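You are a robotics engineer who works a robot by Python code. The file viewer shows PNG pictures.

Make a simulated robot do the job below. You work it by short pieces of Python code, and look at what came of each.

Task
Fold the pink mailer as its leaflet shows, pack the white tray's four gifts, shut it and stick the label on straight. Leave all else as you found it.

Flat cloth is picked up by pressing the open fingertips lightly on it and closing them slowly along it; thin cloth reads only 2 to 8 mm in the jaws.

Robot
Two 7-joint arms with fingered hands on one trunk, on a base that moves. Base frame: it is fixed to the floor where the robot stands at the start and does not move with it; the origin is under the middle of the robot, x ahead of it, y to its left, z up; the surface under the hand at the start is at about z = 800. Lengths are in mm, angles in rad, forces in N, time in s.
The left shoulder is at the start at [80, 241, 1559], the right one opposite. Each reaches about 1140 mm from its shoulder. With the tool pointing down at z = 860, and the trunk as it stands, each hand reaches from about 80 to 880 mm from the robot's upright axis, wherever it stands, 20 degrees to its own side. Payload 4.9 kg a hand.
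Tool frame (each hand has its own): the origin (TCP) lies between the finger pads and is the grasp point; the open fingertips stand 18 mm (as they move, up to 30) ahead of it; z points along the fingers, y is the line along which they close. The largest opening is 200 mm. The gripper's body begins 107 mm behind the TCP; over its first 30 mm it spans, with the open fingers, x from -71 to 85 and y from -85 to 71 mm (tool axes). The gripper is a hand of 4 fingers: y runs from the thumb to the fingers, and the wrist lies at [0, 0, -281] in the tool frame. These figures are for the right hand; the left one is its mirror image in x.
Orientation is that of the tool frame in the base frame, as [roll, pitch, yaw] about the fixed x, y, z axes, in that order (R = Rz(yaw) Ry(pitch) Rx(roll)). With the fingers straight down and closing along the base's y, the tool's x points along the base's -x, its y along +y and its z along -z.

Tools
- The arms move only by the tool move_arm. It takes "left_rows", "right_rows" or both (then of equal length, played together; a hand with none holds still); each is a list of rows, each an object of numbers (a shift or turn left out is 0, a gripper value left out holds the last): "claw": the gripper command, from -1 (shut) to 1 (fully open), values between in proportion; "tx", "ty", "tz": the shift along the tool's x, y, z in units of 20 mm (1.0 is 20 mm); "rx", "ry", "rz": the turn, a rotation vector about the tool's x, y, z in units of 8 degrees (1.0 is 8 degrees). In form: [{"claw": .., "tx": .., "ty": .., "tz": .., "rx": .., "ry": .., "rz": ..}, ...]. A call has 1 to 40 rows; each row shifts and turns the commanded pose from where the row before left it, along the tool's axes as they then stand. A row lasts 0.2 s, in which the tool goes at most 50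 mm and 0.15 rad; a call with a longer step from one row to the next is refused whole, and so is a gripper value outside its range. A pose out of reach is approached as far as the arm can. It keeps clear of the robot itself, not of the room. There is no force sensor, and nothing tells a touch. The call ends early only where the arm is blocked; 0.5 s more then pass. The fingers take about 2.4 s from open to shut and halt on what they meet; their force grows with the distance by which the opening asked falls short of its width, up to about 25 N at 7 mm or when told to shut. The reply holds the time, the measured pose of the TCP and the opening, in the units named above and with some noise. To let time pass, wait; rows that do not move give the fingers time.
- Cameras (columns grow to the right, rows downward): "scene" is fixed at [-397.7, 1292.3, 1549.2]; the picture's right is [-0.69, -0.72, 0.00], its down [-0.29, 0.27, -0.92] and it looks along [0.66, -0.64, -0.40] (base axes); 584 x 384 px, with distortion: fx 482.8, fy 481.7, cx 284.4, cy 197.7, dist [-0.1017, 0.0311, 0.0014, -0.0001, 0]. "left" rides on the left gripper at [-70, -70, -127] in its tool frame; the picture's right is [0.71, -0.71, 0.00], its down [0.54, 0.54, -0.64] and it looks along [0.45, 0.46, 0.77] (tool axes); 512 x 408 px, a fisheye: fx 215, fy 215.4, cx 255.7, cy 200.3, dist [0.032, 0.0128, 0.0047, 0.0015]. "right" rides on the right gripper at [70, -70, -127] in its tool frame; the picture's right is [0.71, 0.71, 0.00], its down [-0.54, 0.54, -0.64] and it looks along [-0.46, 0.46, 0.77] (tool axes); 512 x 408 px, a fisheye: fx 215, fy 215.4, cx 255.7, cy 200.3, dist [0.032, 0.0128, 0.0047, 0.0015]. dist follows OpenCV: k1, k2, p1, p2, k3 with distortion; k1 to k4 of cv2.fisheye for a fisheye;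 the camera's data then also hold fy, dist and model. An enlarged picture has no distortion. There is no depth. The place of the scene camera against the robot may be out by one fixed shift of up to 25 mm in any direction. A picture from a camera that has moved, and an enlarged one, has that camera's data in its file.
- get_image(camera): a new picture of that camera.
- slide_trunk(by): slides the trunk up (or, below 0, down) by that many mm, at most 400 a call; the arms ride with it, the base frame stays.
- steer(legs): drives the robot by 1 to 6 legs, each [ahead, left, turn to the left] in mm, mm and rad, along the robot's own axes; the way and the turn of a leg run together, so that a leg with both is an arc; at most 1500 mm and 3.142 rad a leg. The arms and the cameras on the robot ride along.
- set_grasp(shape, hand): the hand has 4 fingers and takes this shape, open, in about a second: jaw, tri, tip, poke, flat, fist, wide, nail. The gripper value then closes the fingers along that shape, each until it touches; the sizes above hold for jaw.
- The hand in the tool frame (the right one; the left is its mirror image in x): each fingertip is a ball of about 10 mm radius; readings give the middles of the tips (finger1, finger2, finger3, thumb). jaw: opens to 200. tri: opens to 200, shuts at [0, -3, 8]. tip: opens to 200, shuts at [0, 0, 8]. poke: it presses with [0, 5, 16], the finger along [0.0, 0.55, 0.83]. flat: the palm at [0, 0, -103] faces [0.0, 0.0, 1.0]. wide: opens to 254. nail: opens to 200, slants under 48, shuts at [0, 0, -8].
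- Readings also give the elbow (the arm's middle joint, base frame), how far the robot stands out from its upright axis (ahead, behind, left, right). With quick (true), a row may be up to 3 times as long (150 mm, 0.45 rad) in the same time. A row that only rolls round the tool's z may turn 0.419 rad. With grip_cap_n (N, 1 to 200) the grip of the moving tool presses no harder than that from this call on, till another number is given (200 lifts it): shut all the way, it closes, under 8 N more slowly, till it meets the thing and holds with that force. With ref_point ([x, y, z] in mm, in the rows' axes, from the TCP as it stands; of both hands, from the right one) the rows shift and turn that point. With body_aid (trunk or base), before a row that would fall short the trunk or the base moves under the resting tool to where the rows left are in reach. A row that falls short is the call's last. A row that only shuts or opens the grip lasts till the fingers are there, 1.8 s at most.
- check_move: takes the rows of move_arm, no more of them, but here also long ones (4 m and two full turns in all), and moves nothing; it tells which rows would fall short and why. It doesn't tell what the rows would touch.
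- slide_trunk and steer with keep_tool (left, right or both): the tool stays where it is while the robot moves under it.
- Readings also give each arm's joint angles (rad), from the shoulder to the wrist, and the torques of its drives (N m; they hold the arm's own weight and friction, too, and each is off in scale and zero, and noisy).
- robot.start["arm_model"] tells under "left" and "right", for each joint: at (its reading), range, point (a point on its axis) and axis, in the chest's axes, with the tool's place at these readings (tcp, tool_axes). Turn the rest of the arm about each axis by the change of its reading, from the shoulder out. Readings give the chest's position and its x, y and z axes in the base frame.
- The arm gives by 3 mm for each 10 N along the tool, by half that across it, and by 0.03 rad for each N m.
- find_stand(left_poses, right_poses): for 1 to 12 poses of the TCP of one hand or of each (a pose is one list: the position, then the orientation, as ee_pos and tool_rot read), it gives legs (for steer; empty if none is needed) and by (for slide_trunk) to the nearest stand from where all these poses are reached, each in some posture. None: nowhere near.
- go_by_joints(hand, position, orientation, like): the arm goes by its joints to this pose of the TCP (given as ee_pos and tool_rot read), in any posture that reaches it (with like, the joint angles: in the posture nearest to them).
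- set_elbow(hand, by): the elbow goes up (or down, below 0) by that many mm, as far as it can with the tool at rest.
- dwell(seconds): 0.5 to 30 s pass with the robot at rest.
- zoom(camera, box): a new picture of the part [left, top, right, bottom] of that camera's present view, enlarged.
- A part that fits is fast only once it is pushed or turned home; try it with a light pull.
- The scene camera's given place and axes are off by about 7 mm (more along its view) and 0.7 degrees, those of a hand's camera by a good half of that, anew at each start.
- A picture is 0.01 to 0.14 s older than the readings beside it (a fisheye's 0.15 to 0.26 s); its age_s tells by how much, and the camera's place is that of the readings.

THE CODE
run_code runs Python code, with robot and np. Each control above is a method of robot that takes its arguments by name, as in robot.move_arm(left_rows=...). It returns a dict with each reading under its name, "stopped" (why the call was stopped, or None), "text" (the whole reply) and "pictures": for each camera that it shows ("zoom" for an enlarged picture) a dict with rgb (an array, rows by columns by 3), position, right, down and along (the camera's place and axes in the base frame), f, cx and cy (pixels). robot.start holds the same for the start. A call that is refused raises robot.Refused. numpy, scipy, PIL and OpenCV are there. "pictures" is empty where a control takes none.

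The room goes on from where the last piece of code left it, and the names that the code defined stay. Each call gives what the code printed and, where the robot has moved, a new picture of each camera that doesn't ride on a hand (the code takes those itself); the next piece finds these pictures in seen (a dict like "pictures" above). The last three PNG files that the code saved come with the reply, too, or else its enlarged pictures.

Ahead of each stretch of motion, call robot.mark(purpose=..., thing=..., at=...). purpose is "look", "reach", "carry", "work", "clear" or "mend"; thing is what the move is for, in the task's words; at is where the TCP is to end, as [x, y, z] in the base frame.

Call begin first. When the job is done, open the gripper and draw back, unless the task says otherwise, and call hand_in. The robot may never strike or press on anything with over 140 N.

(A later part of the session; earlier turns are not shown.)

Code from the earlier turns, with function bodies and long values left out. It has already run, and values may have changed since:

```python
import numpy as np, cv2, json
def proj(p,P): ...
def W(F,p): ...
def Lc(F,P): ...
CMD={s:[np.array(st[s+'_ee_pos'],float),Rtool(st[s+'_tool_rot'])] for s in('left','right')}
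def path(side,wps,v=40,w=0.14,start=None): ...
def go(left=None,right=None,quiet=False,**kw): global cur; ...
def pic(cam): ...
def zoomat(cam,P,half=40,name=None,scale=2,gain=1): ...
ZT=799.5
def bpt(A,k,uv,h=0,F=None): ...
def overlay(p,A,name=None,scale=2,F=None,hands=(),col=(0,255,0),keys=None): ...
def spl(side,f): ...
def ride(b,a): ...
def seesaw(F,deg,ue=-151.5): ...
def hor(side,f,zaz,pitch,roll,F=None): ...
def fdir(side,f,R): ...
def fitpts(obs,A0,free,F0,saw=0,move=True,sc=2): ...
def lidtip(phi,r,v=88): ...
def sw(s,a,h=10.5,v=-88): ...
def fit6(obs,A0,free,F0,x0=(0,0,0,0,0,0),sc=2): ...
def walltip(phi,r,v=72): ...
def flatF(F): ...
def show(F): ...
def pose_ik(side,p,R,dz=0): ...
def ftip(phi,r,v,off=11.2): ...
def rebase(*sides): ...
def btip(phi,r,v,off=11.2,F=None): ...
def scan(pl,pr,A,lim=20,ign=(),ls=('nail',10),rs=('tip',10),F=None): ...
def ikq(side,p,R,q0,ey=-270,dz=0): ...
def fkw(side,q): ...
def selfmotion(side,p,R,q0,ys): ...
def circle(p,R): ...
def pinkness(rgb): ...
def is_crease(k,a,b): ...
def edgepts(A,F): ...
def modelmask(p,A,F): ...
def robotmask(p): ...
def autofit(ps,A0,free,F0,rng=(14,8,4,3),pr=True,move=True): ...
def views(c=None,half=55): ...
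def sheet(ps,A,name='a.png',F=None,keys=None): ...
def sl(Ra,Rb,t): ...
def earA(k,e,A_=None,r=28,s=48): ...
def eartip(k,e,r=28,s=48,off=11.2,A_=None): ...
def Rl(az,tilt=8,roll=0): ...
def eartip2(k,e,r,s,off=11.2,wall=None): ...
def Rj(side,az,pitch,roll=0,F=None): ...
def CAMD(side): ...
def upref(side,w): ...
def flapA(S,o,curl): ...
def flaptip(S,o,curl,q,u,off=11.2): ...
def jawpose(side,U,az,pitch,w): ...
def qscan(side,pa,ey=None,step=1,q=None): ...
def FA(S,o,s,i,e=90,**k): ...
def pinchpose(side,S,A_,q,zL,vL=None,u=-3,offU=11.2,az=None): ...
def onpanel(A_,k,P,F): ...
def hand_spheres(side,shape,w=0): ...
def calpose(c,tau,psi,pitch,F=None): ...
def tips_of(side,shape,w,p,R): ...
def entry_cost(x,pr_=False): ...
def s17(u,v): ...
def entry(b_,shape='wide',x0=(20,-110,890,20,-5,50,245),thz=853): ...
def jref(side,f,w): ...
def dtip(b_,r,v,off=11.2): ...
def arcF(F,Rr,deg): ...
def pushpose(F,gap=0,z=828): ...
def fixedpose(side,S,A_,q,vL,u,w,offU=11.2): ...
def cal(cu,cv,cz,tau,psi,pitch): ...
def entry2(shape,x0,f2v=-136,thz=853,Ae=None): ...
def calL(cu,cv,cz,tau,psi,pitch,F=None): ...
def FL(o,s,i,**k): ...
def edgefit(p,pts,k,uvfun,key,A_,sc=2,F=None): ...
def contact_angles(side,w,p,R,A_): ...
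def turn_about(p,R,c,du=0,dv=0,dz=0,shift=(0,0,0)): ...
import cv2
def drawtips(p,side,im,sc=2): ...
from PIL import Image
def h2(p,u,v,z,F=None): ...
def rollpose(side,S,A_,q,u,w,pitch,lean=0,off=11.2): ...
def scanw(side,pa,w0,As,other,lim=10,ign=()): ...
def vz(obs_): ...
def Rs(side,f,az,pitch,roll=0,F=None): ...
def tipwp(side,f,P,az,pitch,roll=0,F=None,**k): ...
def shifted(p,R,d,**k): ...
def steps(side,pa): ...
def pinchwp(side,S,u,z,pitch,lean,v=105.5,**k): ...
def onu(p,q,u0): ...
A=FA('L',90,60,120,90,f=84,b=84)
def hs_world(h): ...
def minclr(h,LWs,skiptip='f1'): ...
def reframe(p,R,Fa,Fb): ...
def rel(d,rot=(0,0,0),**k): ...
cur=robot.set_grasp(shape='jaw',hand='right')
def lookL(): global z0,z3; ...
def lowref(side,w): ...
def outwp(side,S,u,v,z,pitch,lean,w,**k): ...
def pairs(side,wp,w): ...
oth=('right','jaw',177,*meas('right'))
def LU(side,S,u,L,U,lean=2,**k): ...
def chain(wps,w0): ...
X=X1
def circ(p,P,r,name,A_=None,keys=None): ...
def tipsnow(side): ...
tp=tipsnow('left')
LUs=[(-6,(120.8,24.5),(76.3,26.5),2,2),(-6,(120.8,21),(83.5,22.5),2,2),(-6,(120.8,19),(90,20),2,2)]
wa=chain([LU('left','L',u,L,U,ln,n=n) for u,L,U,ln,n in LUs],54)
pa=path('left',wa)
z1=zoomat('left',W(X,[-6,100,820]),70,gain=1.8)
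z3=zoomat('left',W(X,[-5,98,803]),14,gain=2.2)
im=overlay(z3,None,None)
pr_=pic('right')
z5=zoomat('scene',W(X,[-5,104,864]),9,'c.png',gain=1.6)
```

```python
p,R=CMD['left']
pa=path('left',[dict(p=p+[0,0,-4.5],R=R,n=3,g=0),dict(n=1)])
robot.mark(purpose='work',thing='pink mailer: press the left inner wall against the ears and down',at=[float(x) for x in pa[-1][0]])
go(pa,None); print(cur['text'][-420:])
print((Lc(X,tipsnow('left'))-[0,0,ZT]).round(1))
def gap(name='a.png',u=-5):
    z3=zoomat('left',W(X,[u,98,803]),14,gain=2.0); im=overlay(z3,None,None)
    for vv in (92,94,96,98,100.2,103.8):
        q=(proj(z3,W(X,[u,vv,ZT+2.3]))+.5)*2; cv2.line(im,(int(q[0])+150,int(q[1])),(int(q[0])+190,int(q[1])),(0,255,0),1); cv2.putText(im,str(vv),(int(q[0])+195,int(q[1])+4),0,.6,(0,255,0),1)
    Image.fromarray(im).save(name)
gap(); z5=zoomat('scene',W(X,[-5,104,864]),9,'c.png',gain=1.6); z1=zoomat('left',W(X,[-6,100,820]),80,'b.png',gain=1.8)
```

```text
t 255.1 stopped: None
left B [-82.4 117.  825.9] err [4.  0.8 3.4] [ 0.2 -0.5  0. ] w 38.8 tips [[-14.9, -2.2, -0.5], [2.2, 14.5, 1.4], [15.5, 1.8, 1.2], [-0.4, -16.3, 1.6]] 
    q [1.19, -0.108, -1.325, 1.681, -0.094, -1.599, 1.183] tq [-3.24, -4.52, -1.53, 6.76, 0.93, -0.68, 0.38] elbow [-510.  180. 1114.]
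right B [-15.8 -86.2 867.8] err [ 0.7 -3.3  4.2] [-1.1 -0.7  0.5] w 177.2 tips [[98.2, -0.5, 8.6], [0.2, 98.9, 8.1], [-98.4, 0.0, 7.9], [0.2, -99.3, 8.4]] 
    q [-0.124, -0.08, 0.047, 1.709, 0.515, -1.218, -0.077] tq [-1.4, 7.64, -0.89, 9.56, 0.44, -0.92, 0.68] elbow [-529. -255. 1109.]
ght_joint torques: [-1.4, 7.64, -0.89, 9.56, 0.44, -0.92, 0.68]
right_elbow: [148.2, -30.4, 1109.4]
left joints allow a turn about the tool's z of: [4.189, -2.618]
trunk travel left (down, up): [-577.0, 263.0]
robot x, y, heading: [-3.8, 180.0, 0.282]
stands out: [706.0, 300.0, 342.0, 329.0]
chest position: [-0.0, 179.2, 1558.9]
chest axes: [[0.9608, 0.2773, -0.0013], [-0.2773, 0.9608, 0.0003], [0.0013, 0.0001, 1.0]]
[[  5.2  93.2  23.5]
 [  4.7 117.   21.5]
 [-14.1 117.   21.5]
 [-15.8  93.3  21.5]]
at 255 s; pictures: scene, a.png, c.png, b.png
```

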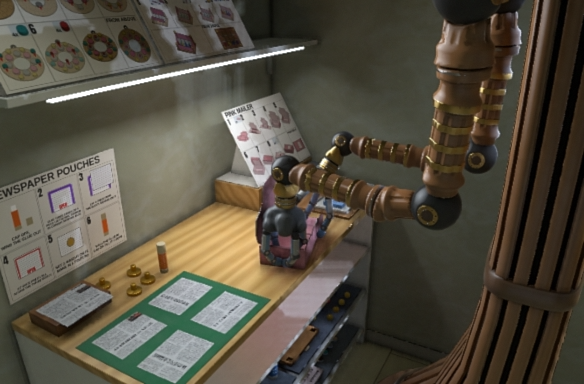

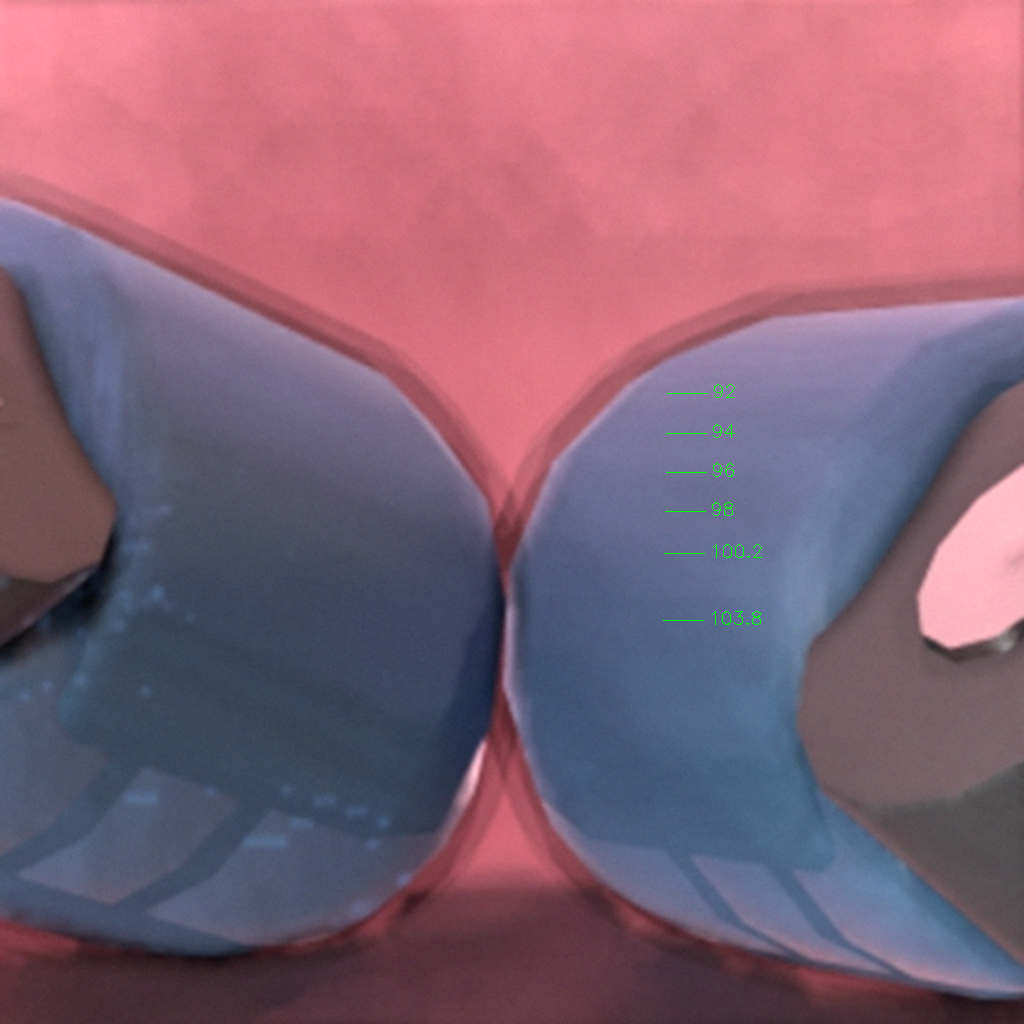

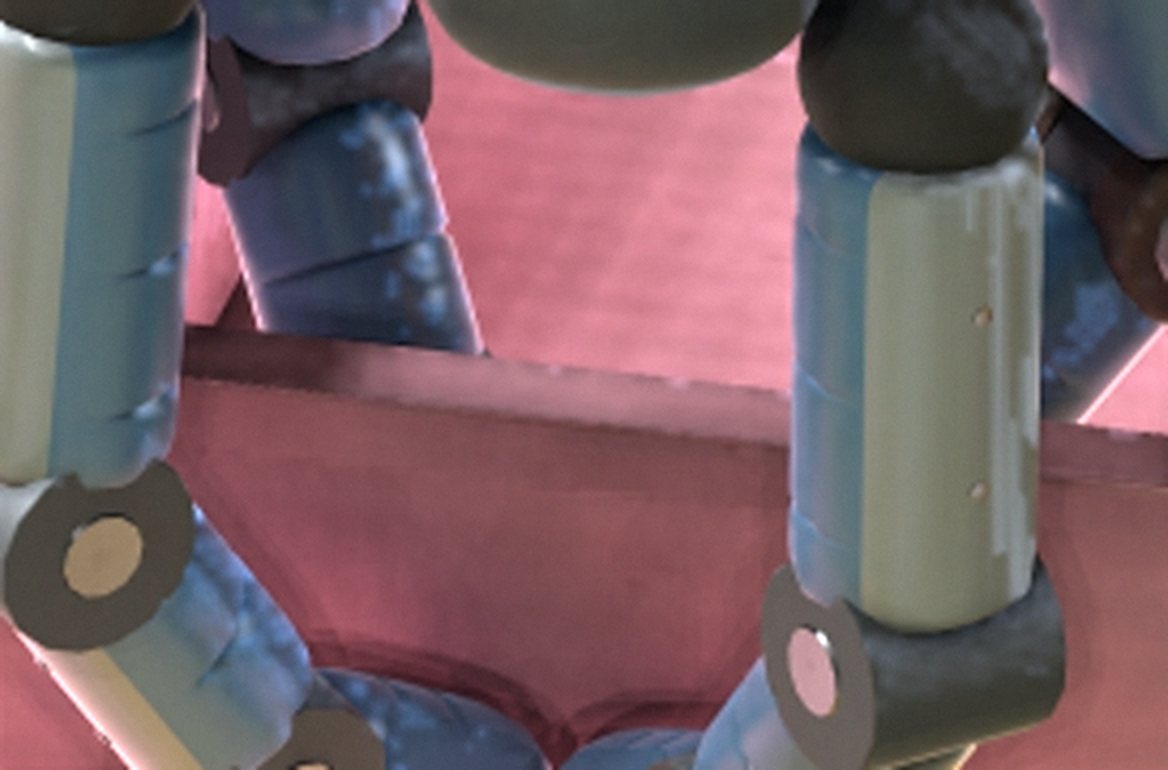

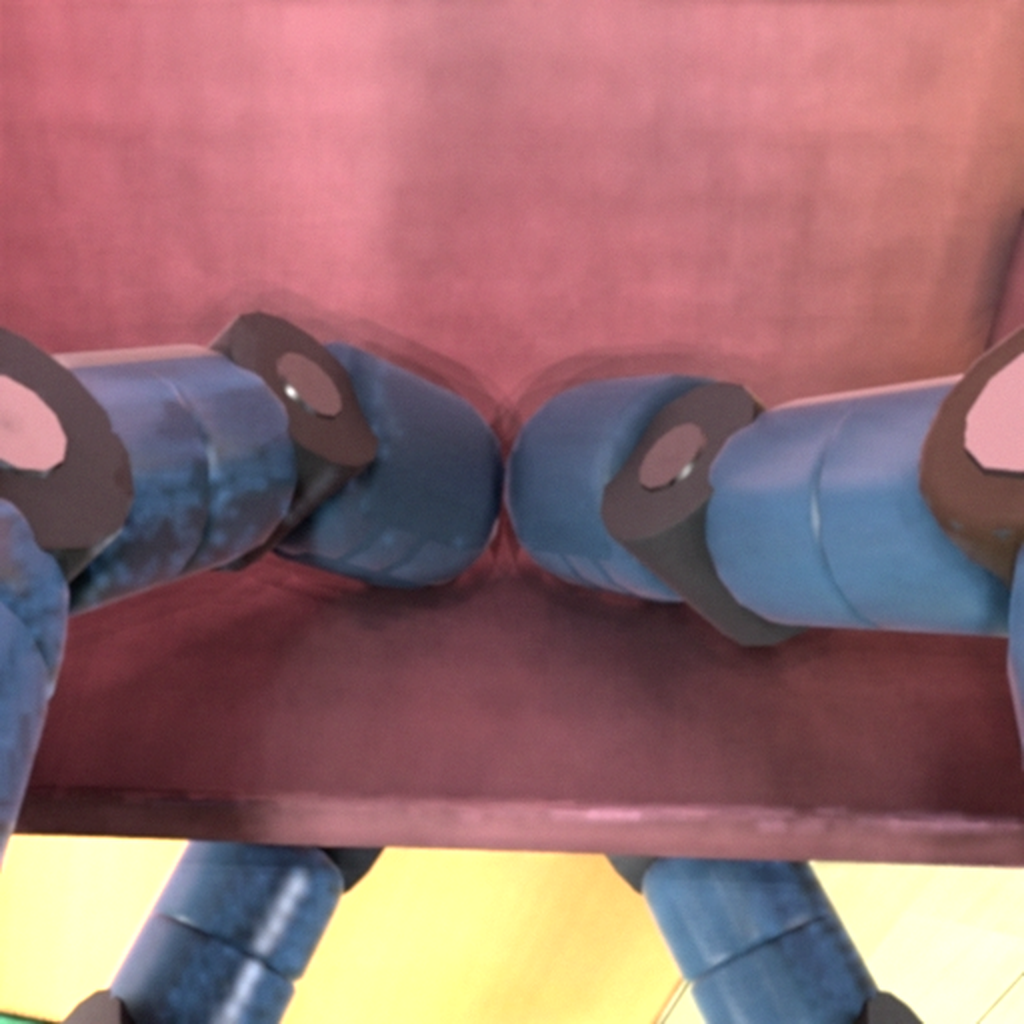

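```python
wp=LU('left','L',-7,(122,17),(72.5,18.5),2,n=4); print(wp['g'])
pa=path('left',[dict(n=2,g=50),wp,dict(n=1)])
robot.mark(purpose='work',thing='pink mailer: check that the left tabs hold',at=[float(x) for x in pa[-1][0]])
go(pa,None); print(cur['text'][-300:])
print((Lc(X,tipsnow('left'))-[0,0,ZT]).round(1))
gap(); z5=zoomat('scene',W(X,[-5,104,864]),9,'c.png',gain=1.6); z1=zoomat('left',W(X,[-6,100,820]),80,'b.png',gain=1.8)
```

```text
50.03570517957252
t 257.8 stopped: None
left B [-83.  110.8 822.6] err [ 2.2  2.8 -2.6] [ 0.  -0.3  0.1] w 48.3 tips [[-19.8, -2.6, 0.0], [3.0, 22.3, 2.4], [21.6, 3.4, 2.2], [-0.1, -21.3, 0.1]] 
    q [1.194, -0.094, -1.354, 1.672, -0.082, -1.597, 1.213] tq [-5.0, -6.91, -3.05, 13.79, 2.01, 0.63, 0.35] elbow [-504.  185. 1114.]
right B [-16.  -86.2 868. ] err [ 0.5 -3.3  4.4] [-1.2 -0.6  0.6] w 177.6 tips [[98.2, -0.5, 8.6], [0.2, 98.9, 8.1], [-98.0, 0.3, 8.9], [0.2, -99.3, 8.0]] 
    q [-0.124, -0.082, 0.047, 1.71, 0.515, -1.222, -0.077] tq [-1.87, 8.14, -1.52, 9.4, 0.64, -0.72, 0.72] elbow [-529. -255. 1109.]
turn about the tool's z of: [4.189, -2.618]
trunk travel left (down, up): [-577.0, 263.0]
robot x, y, heading: [-3.9, 180.0, 0.282]
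stands out: [705.0, 300.0, 343.0, 328.0]
chest position: [0.2, 180.4, 1559.8]
chest axes: [[0.9607, 0.2775, -0.0017], [-0.2775, 0.9607, -0.0001], [0.0016, 0.0006, 1.0]]
[[  7.3  81.3  26.5]
 [  8.1 114.9  22.5]
 [-18.8 115.2  22.5]
 [-20.5  82.1  24.5]]
at 258 s; pictures: scene, a.png, c.png, b.png
```

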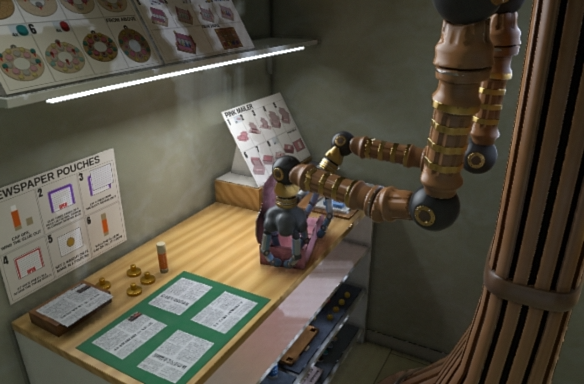

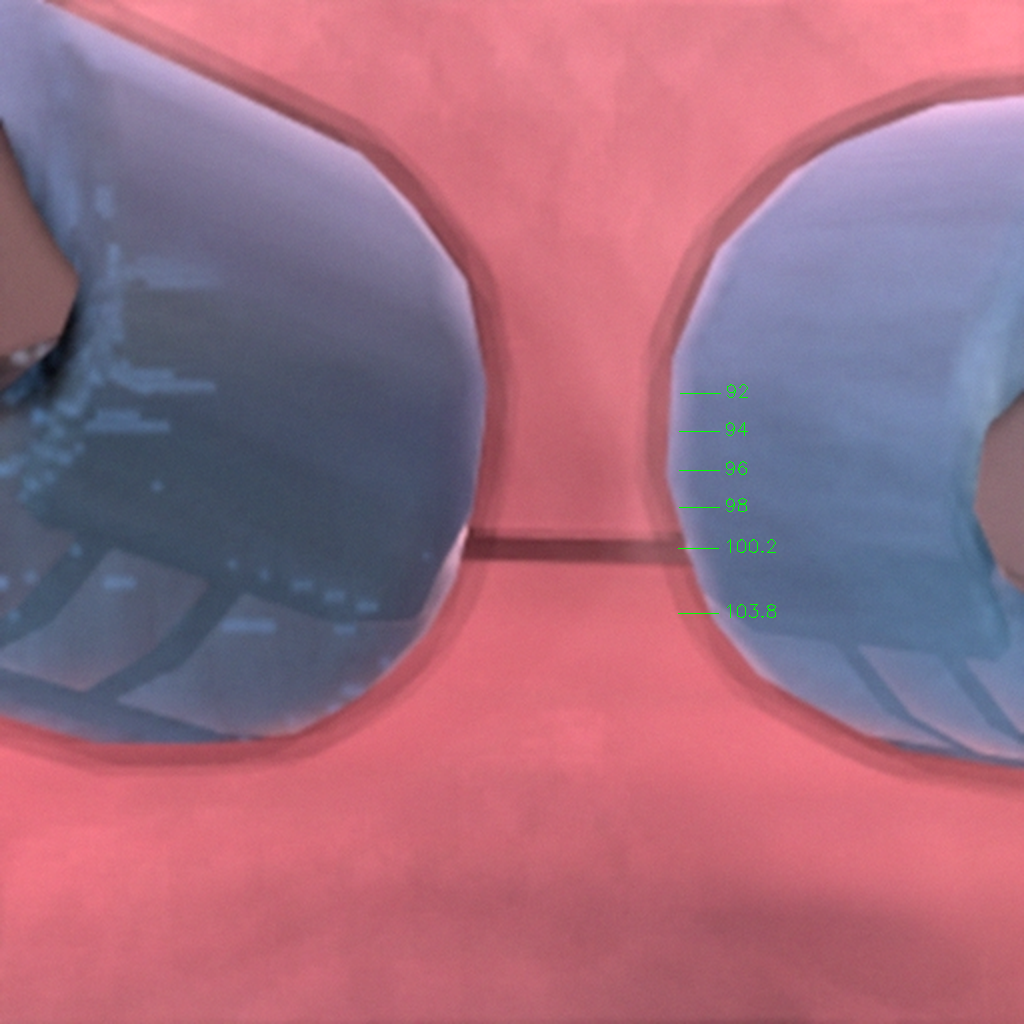

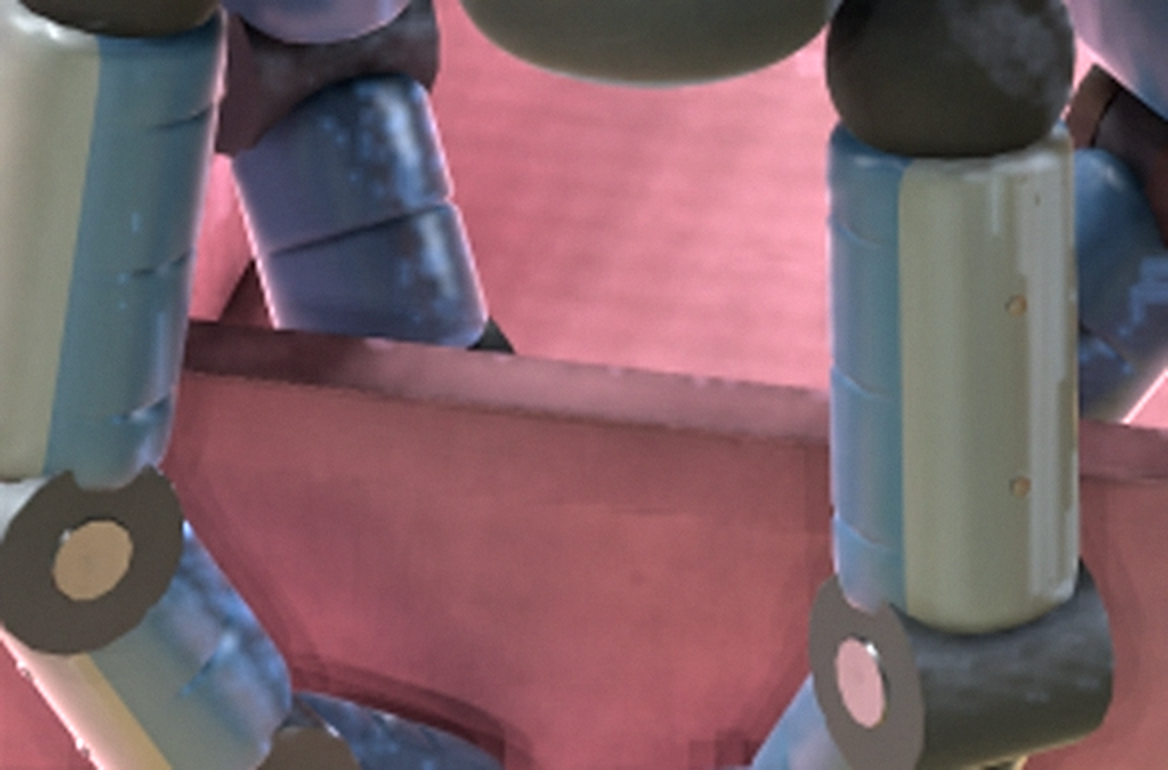

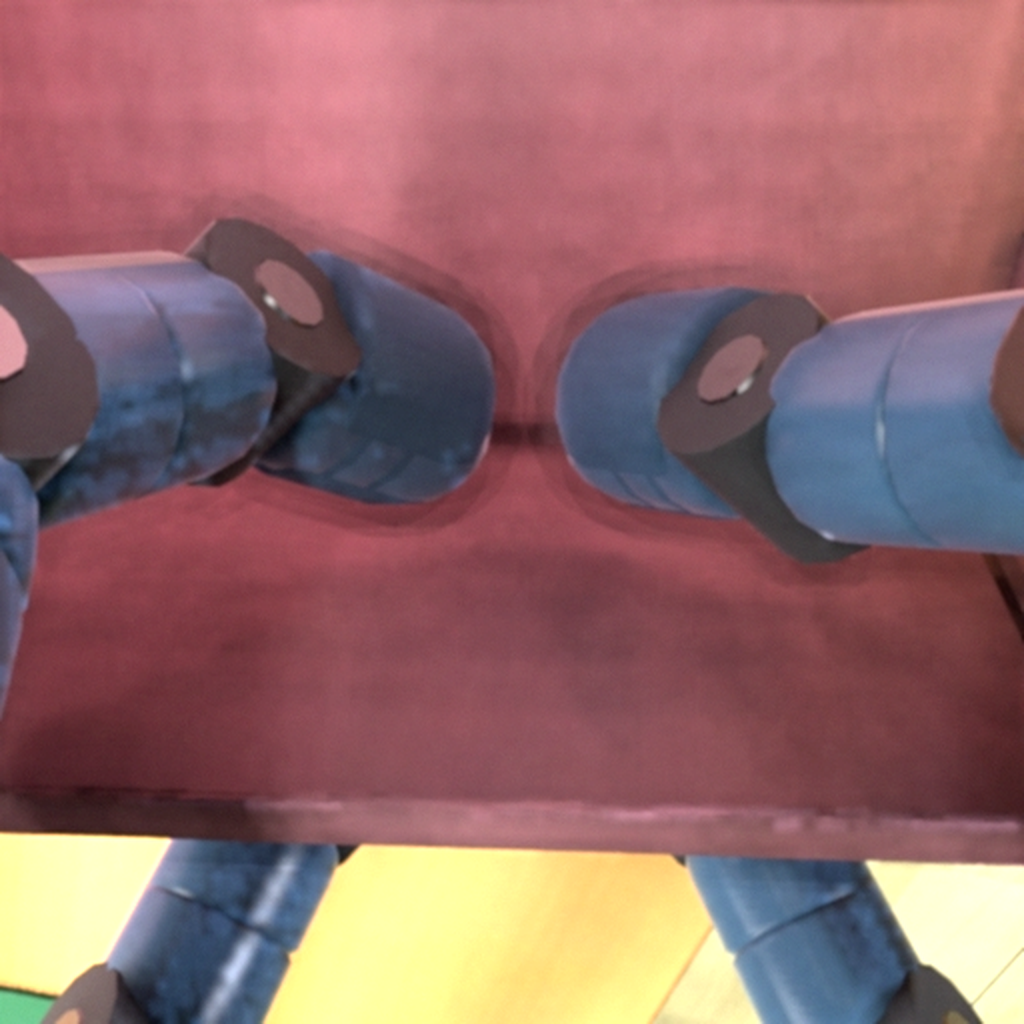

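```python
wp=LU('left','L',-7,(122.5,30),(63,32),2,n=3); print(wp['g'])
pa=path('left',[wp,dict(n=2)])
go(pa,None)
print((Lc(X,tipsnow('left'))-[0,0,ZT]).round(1))
z1=zoomat('left',W(X,[-6,100,820]),80,'b.png',gain=1.8)
z3=zoomat('left',W(X,[-35,100,803]),16,'a.png',gain=2.2); z4=zoomat('left',W(X,[35,100,803]),16,'c.png',gain=2.6)
```

```text
64.1932301316442
t 260.0 stopped: None
left B [-82.3 101.8 837.7] err [ 1.7 -2.  -0.8] [-0.1 -0.3 -0.2] w 65.3 tips [[-42.5, -0.2, 7.6], [0.0, 42.0, 7.8], [41.8, 0.2, 8.5], [-0.5, -42.5, 7.5]] 
    q [1.222, -0.087, -1.403, 1.702, -0.073, -1.632, 1.229] tq [-0.3, -1.51, -0.63, 12.39, -0.07, -0.06, 0.44] elbow [-505.  186. 1113.]
right B [-16.1 -86.1 868. ] err [ 0.4 -3.3  4.4] [-1.2 -0.7  0.6] w 177.1 tips [[98.2, -0.5, 8.6], [0.7, 97.2, 8.2], [-98.0, 0.3, 8.9], [0.0, -98.2, 8.3]] 
    q [-0.124, -0.082, 0.047, 1.712, 0.515, -1.22, -0.075] tq [-1.22, 7.63, -1.03, 9.64, 0.28, -0.49, 0.66] elbow [-529. -252. 1109.]
[[ 24.8  62.2  33.5]
 [ 24.6 122.4  31.5]
 [-34.8 121.6  28.5]
 [-34.8  62.8  30.5]]
at 260 s; pictures: scene, b.png, a.png, c.png
```

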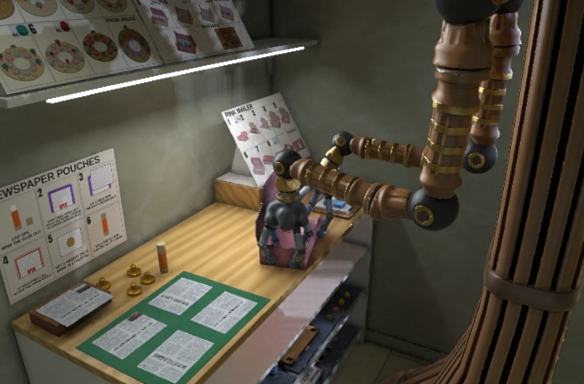

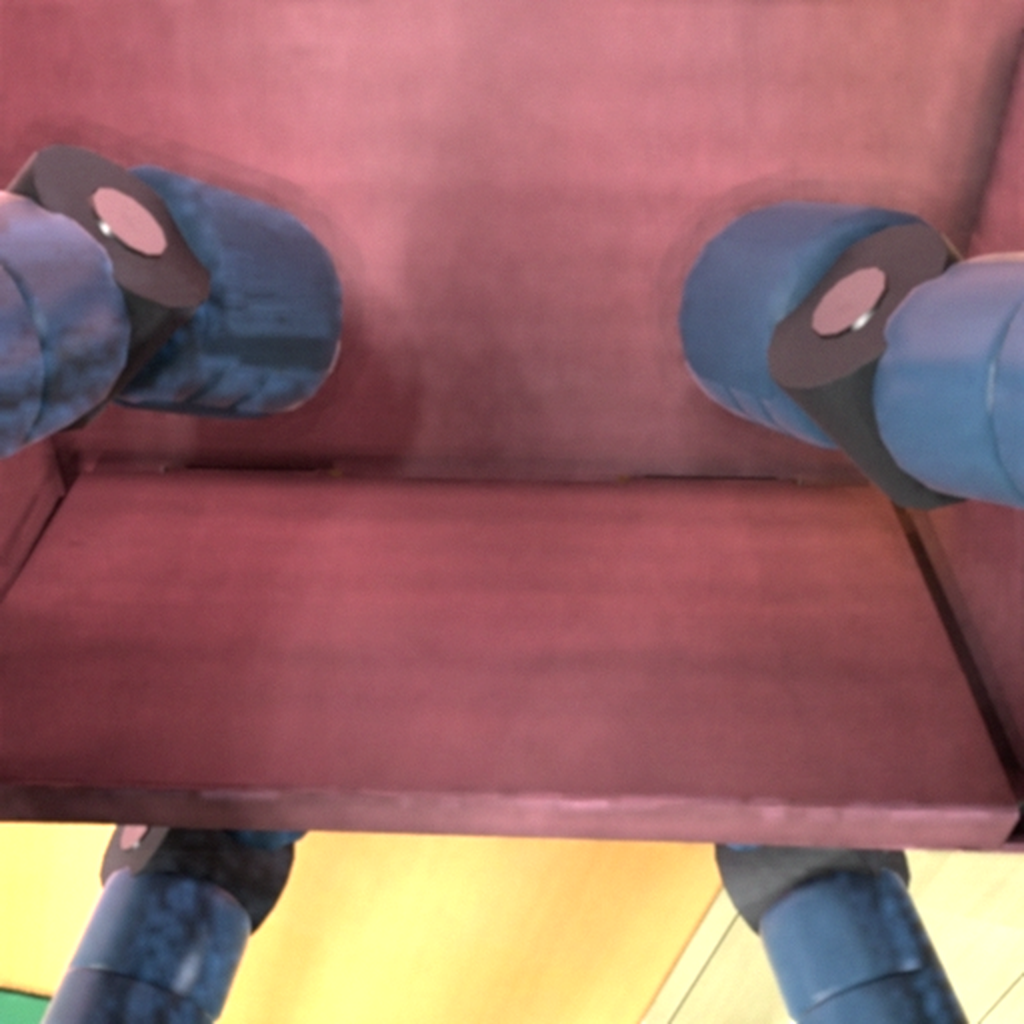

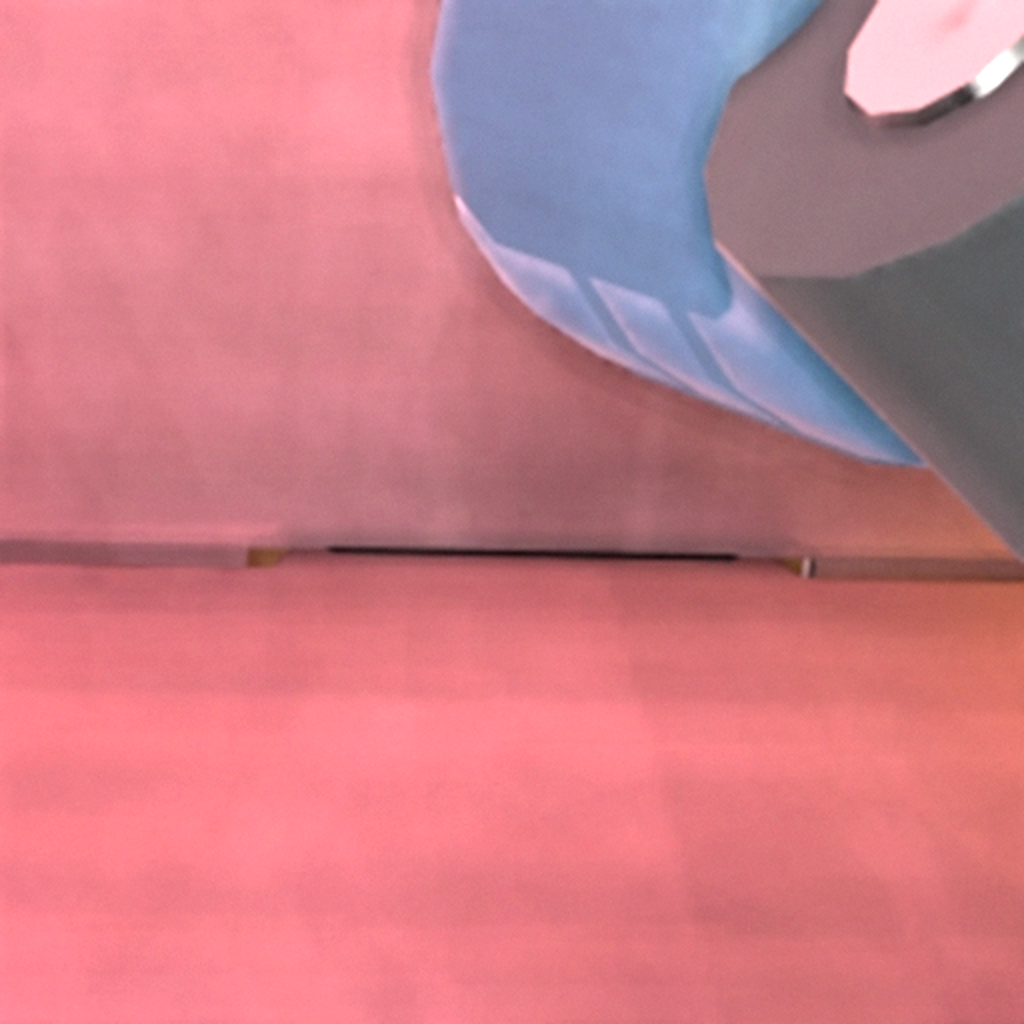

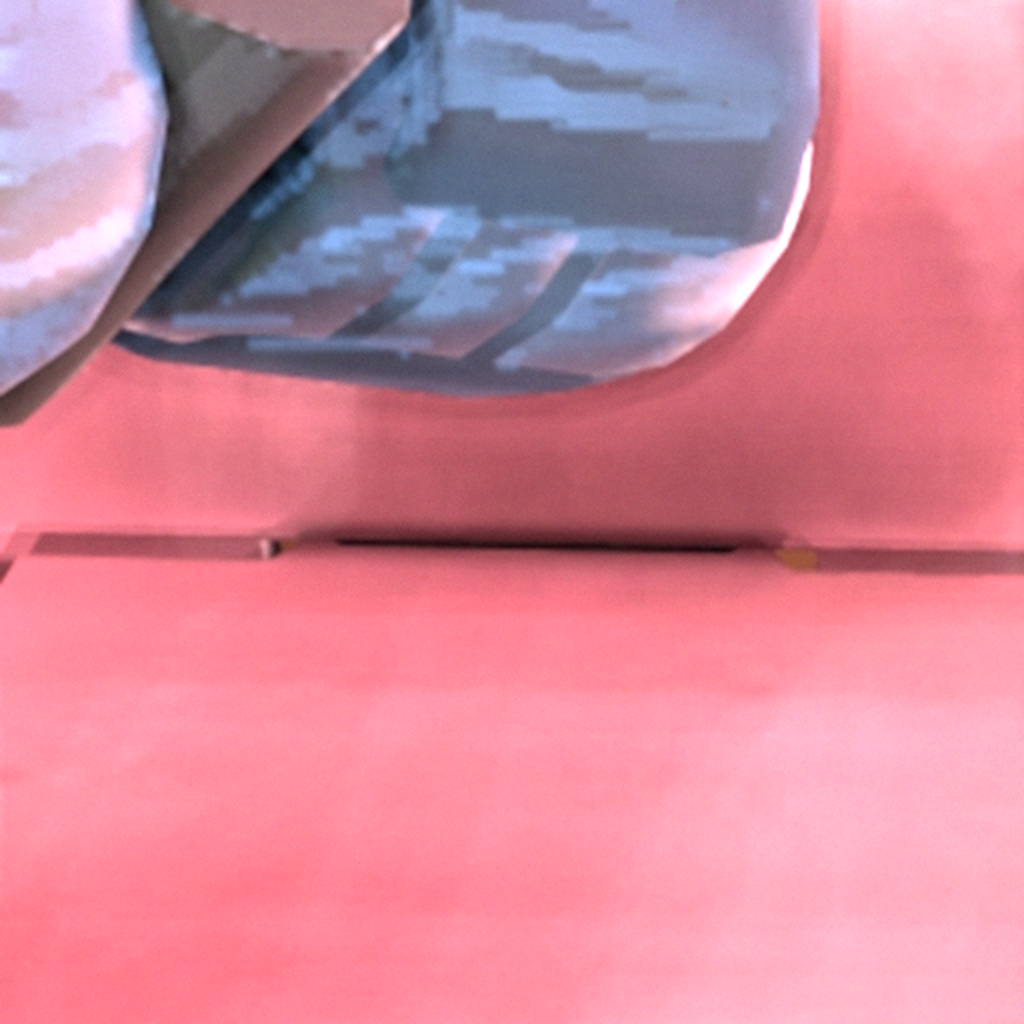

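```python
A.update(oL=90,sL=82,iL=97)
wa=[outwp('left','L',-11,124,72,88,1.5,64,n=2),outwp('left','L',-13,114,84,88,1,64,n=1),outwp('left','L',-13,104.5,82,88,1,64,n=1),outwp('left','L',-13,104.5,66,88,0.5,64,n=4),dict(n=1)]
pa=path('left',wa); print(steps('left',pa)); scanw('left',pa,64,A,oth,lim=3)
robot.mark(purpose='work',thing='pink mailer: press the top of the left wall down till the tabs click',at=[float(x) for x in pa[-1][0]])
go(pa,None); print(cur['text'][:60],'...',cur['text'][-300:])
print((Lc(X,tipsnow('left'))-[0,0,ZT]).round(1))
z1=zoomat('left',W(X,[-6,100,820]),70,'b.png',gain=1.8)
z3=zoomat('left',W(X,[-35,100,803]),14,'a.png',gain=2.2); z5=zoomat('scene',W(X,[-5,104,864]),9,'c.png',gain=1.6)
```

```text
[(21, np.float64(0.3)), (21, np.float64(0.3)), (16, np.float64(0.5)), (10, np.float64(0.0)), (4, np.float64(0.1)), (4, np.float64(0.1)), (4, np.float64(0.1)), (4, np.float64(0.1)), (0, np.float64(0.0))]
0 64 [(0.3, 'l:palm', 'lid'), (0.7, 'l:palm', 'dL'), (1.0, 'l:palm', 't'), (25.0, 'cam', 'f1.prox')]
1 64 [(1.9, 'l:palm', 't')]
2 64 [(1.6, 'l:palm', 't')]
3 64 [(1.7, 'l:palm', 't')]
4 64 [(1.2, 'l:f3.tip', 'iL'), (1.2, 'l:f3.tip', 'sL'), (1.5, 'l:palm', 't'), (2.6, 'l:f3.tip', 'oL')]
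5 64 [(-2.7, 'l:f3.tip', 'sL'), (-2.6, 'l:f3.tip', 'iL'), (-1.1, 'l:f3.tip', 'oL'), (1.3, 'l:palm', 't'), (2.6, 'l:f3.tip', 'eFL')]
6 64 [(-6.6, 'l:f3.tip', 'sL'), (-6.3, 'l:f3.tip', 'iL'), (-4.4, 'l:f3.tip', 'oL'), (-1.3, 'l:f3.tip', 'eFL'), (1.1, 'l:palm', 't'), (27.1, 'f1.mid', 'f1.tip')]
7 64 [(-10.5, 'l:f3.tip', 'sL'), (-9.1, 'l:f3.tip', 'iL'), (-6.8, 'l:f3.tip', 'oL'), (-5.2, 'l:f3.tip', 'eFL'), (0.9, 'l:palm', 't'), (1.1, 'l:f2.tip', 'eBL')]
8 64 [(-10.5, 'l:f3.tip', 'sL'), (-9.1, 'l:f3.tip', 'iL'), (-6.8, 'l:f3.tip', 'oL'), (-5.2, 'l:f3.tip', 'eFL'), (0.9, 'l:palm', 't'), (1.1, 'l:f2.tip', 'eBL')]
t 262.3 stopped: None
left B [-84.3  85.9 883.9] err [0.4 1.  9.4] [ 1.6 -0.5  0. ] w 66.4 tips [[-42.5, -0.2, 7.6], [-0.9, 42.0, 7.3], [40.1, -0.4, 6.2], [-0.5, -42.5, 7.5]] 
    q [1.475, -0.148, -1.656, 1.773, -0.154, -1.758, 1.21] tq [-1.07, -7.51, 0.14, 0.86, 1.06, 0.43, 0.35] elbow [-501.  153. 1114.]
right B [-15.9 -86.2 867.1] err [ 0.6 -3.3  3.5] [-1.1 -0.6  0.8] w 177.1 tips [[98.2, -0.5, 8.6], [-0.6, 98.3, 7.9], [-98.6, 0.1, 8.2], [0.0, -98.2, 8.3]] 
    q [-0.124, -0.079, 0.047, 1.705, 0.517, -1.218, -0.077] tq [-0.64, 7.21, -0.16, 9.63, 0.2, -0.76, 0.73] elbow [-527. -253. 1107.]
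time: 262.3
left_ee_pos: [480.1, 421.0, 883.9]
left_tool_rot ... urn about the tool's z of: [4.189, -2.618]
trunk travel left (down, up): [-577.0, 263.0]
robot x, y, heading: [-3.9, 180.0, 0.282]
stands out: [705.0, 300.0, 325.0, 329.0]
chest position: [-0.1, 178.8, 1558.3]
chest axes: [[0.9608, 0.2773, -0.0001], [-0.2773, 0.9608, 0.0007], [0.0003, -0.0006, 1.0]]
[[ 18.7  44.8  68.5]
 [ 19.6 103.1  67.5]
 [-39.7 102.3  67.5]
 [-41.5  44.5  67.5]]
at 262 s; pictures: scene, b.png, a.png, c.png
```

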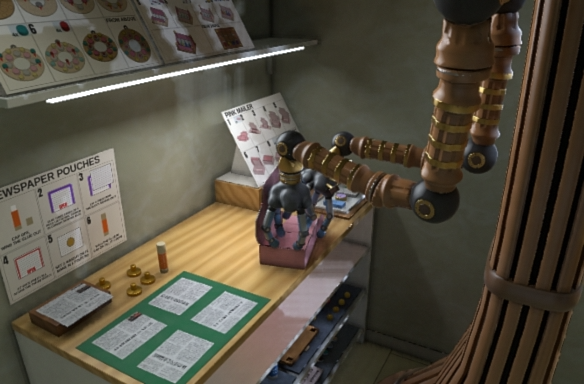

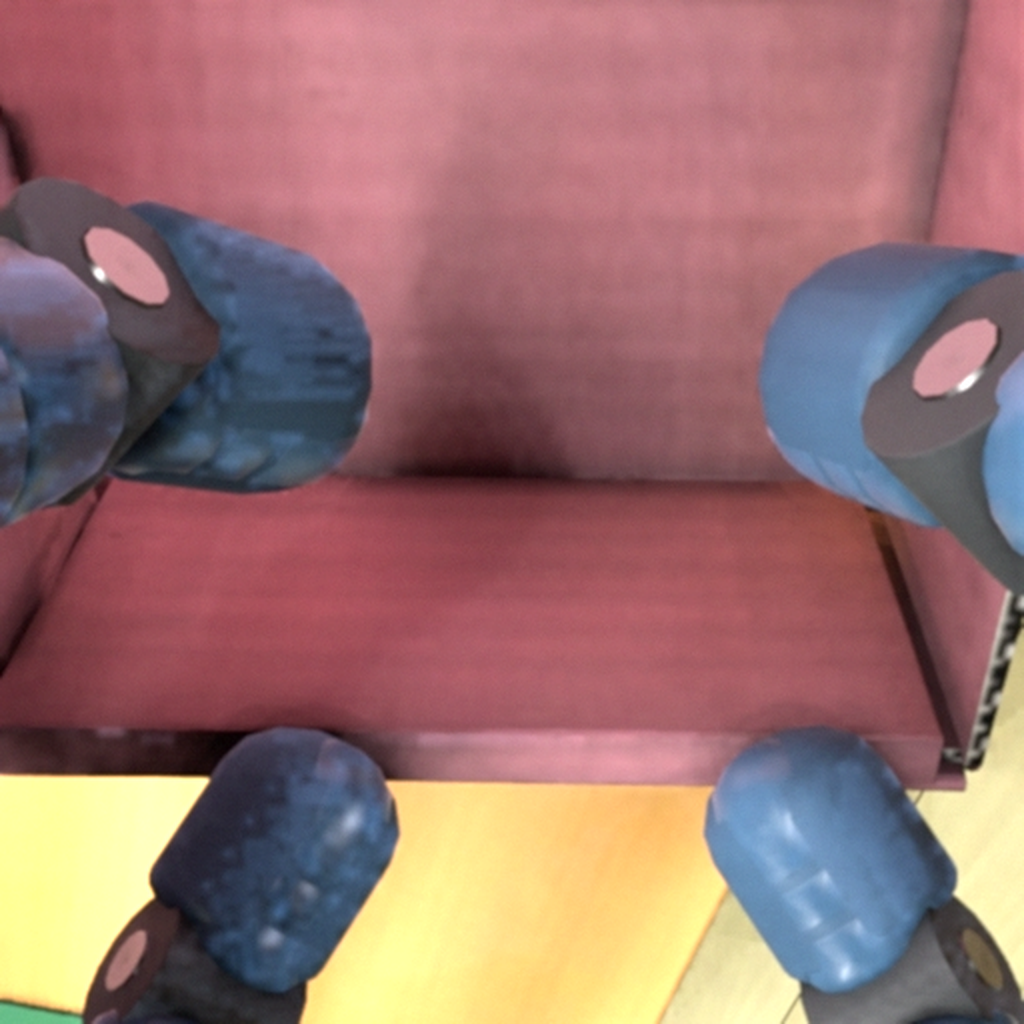

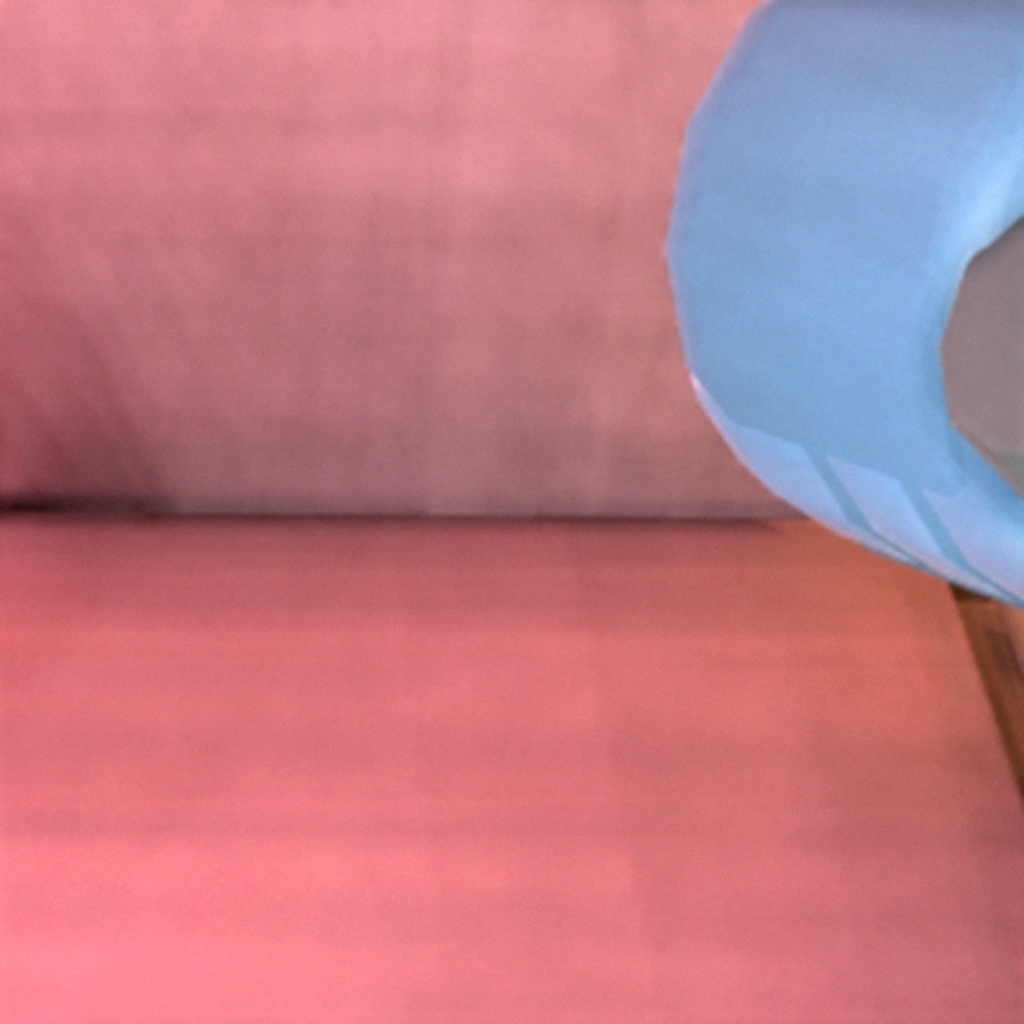

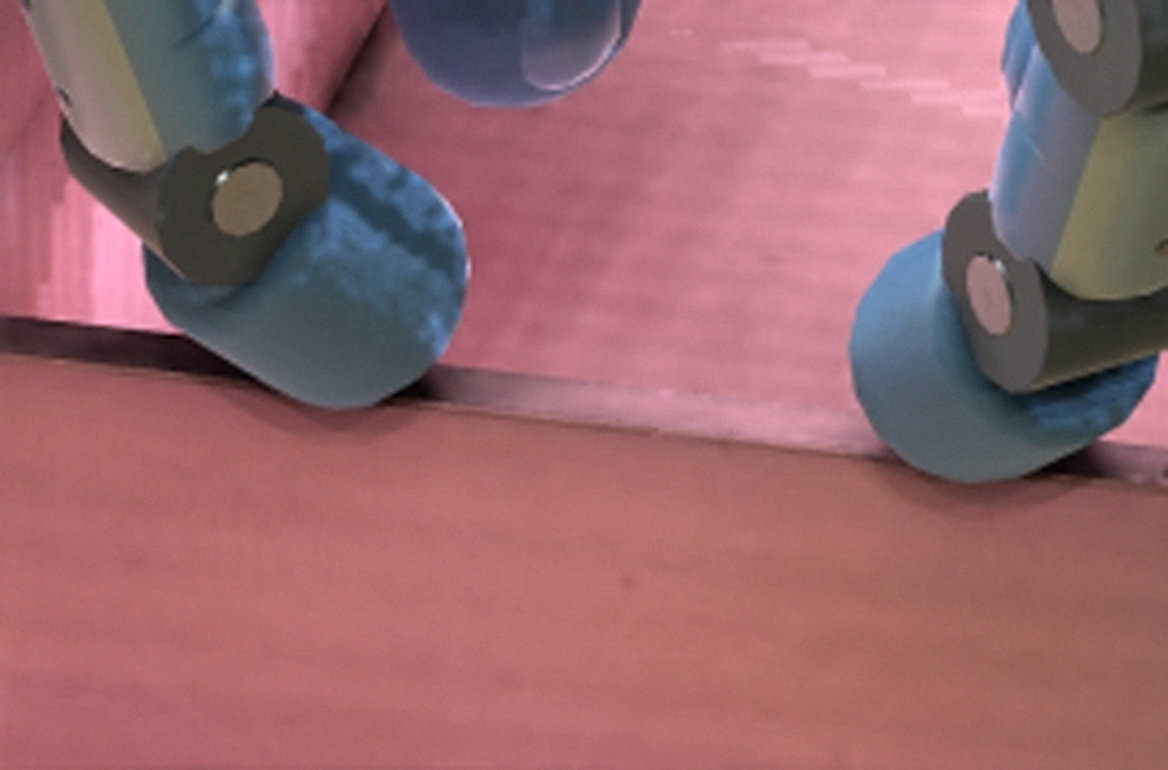

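```python
import linecache,re
ks=sorted([k for k in linecache.cache if str(k).startswith('code')],key=lambda k:int(k[4:]))
print(len(ks),ks[:3],ks[-3:])
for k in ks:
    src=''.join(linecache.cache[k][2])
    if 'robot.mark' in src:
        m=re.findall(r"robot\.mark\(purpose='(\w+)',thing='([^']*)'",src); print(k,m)
```

```text
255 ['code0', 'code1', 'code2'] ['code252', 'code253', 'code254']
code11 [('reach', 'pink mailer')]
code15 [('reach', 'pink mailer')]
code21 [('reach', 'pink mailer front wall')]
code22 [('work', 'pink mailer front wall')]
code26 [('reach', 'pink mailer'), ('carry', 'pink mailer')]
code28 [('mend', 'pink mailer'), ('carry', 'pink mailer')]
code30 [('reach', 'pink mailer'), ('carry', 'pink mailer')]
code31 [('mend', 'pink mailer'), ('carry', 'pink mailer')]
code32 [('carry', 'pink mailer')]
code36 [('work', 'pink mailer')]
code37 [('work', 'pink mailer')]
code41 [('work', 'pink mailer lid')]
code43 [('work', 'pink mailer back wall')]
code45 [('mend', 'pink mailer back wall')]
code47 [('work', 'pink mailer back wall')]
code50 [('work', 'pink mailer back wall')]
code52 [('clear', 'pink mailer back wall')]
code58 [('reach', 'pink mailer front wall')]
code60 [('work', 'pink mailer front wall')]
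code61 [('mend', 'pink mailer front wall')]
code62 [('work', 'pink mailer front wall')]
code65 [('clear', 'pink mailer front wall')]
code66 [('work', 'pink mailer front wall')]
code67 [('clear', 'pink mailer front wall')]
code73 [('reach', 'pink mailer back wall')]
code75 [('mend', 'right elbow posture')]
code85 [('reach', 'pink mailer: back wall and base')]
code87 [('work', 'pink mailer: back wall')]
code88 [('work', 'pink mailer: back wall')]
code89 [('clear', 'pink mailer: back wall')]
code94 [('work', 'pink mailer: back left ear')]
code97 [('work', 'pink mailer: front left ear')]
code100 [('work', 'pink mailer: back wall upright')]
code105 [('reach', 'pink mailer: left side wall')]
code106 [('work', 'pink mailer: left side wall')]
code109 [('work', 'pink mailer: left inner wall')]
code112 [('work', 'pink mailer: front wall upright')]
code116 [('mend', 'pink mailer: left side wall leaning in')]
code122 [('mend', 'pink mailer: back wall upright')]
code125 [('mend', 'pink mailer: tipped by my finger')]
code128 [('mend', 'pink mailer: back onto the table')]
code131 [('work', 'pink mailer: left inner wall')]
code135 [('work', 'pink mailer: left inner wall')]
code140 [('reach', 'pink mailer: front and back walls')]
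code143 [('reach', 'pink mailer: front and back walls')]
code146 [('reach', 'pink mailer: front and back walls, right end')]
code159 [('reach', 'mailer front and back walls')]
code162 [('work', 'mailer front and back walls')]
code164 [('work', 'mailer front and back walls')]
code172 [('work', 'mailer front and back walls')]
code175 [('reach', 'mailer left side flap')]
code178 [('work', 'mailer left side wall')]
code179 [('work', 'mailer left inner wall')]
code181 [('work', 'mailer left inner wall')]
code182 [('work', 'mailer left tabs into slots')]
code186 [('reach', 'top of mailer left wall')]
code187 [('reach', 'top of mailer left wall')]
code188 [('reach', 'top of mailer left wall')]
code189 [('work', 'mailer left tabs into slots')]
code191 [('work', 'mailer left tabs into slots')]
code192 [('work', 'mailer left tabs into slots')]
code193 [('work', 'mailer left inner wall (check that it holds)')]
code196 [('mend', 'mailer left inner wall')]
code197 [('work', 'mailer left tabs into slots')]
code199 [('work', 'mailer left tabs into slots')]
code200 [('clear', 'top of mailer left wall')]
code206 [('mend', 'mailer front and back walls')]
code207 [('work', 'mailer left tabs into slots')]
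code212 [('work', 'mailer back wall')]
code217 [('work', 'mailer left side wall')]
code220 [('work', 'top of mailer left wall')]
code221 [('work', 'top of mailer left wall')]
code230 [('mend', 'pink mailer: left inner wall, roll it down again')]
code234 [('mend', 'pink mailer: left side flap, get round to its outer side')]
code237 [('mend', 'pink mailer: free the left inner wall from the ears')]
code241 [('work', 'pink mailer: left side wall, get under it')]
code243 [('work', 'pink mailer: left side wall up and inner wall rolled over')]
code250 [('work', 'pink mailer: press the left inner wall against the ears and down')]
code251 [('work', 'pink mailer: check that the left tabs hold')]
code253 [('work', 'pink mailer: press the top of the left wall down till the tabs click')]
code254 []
at 262 s; pictures: none, as the robot has not moved
```

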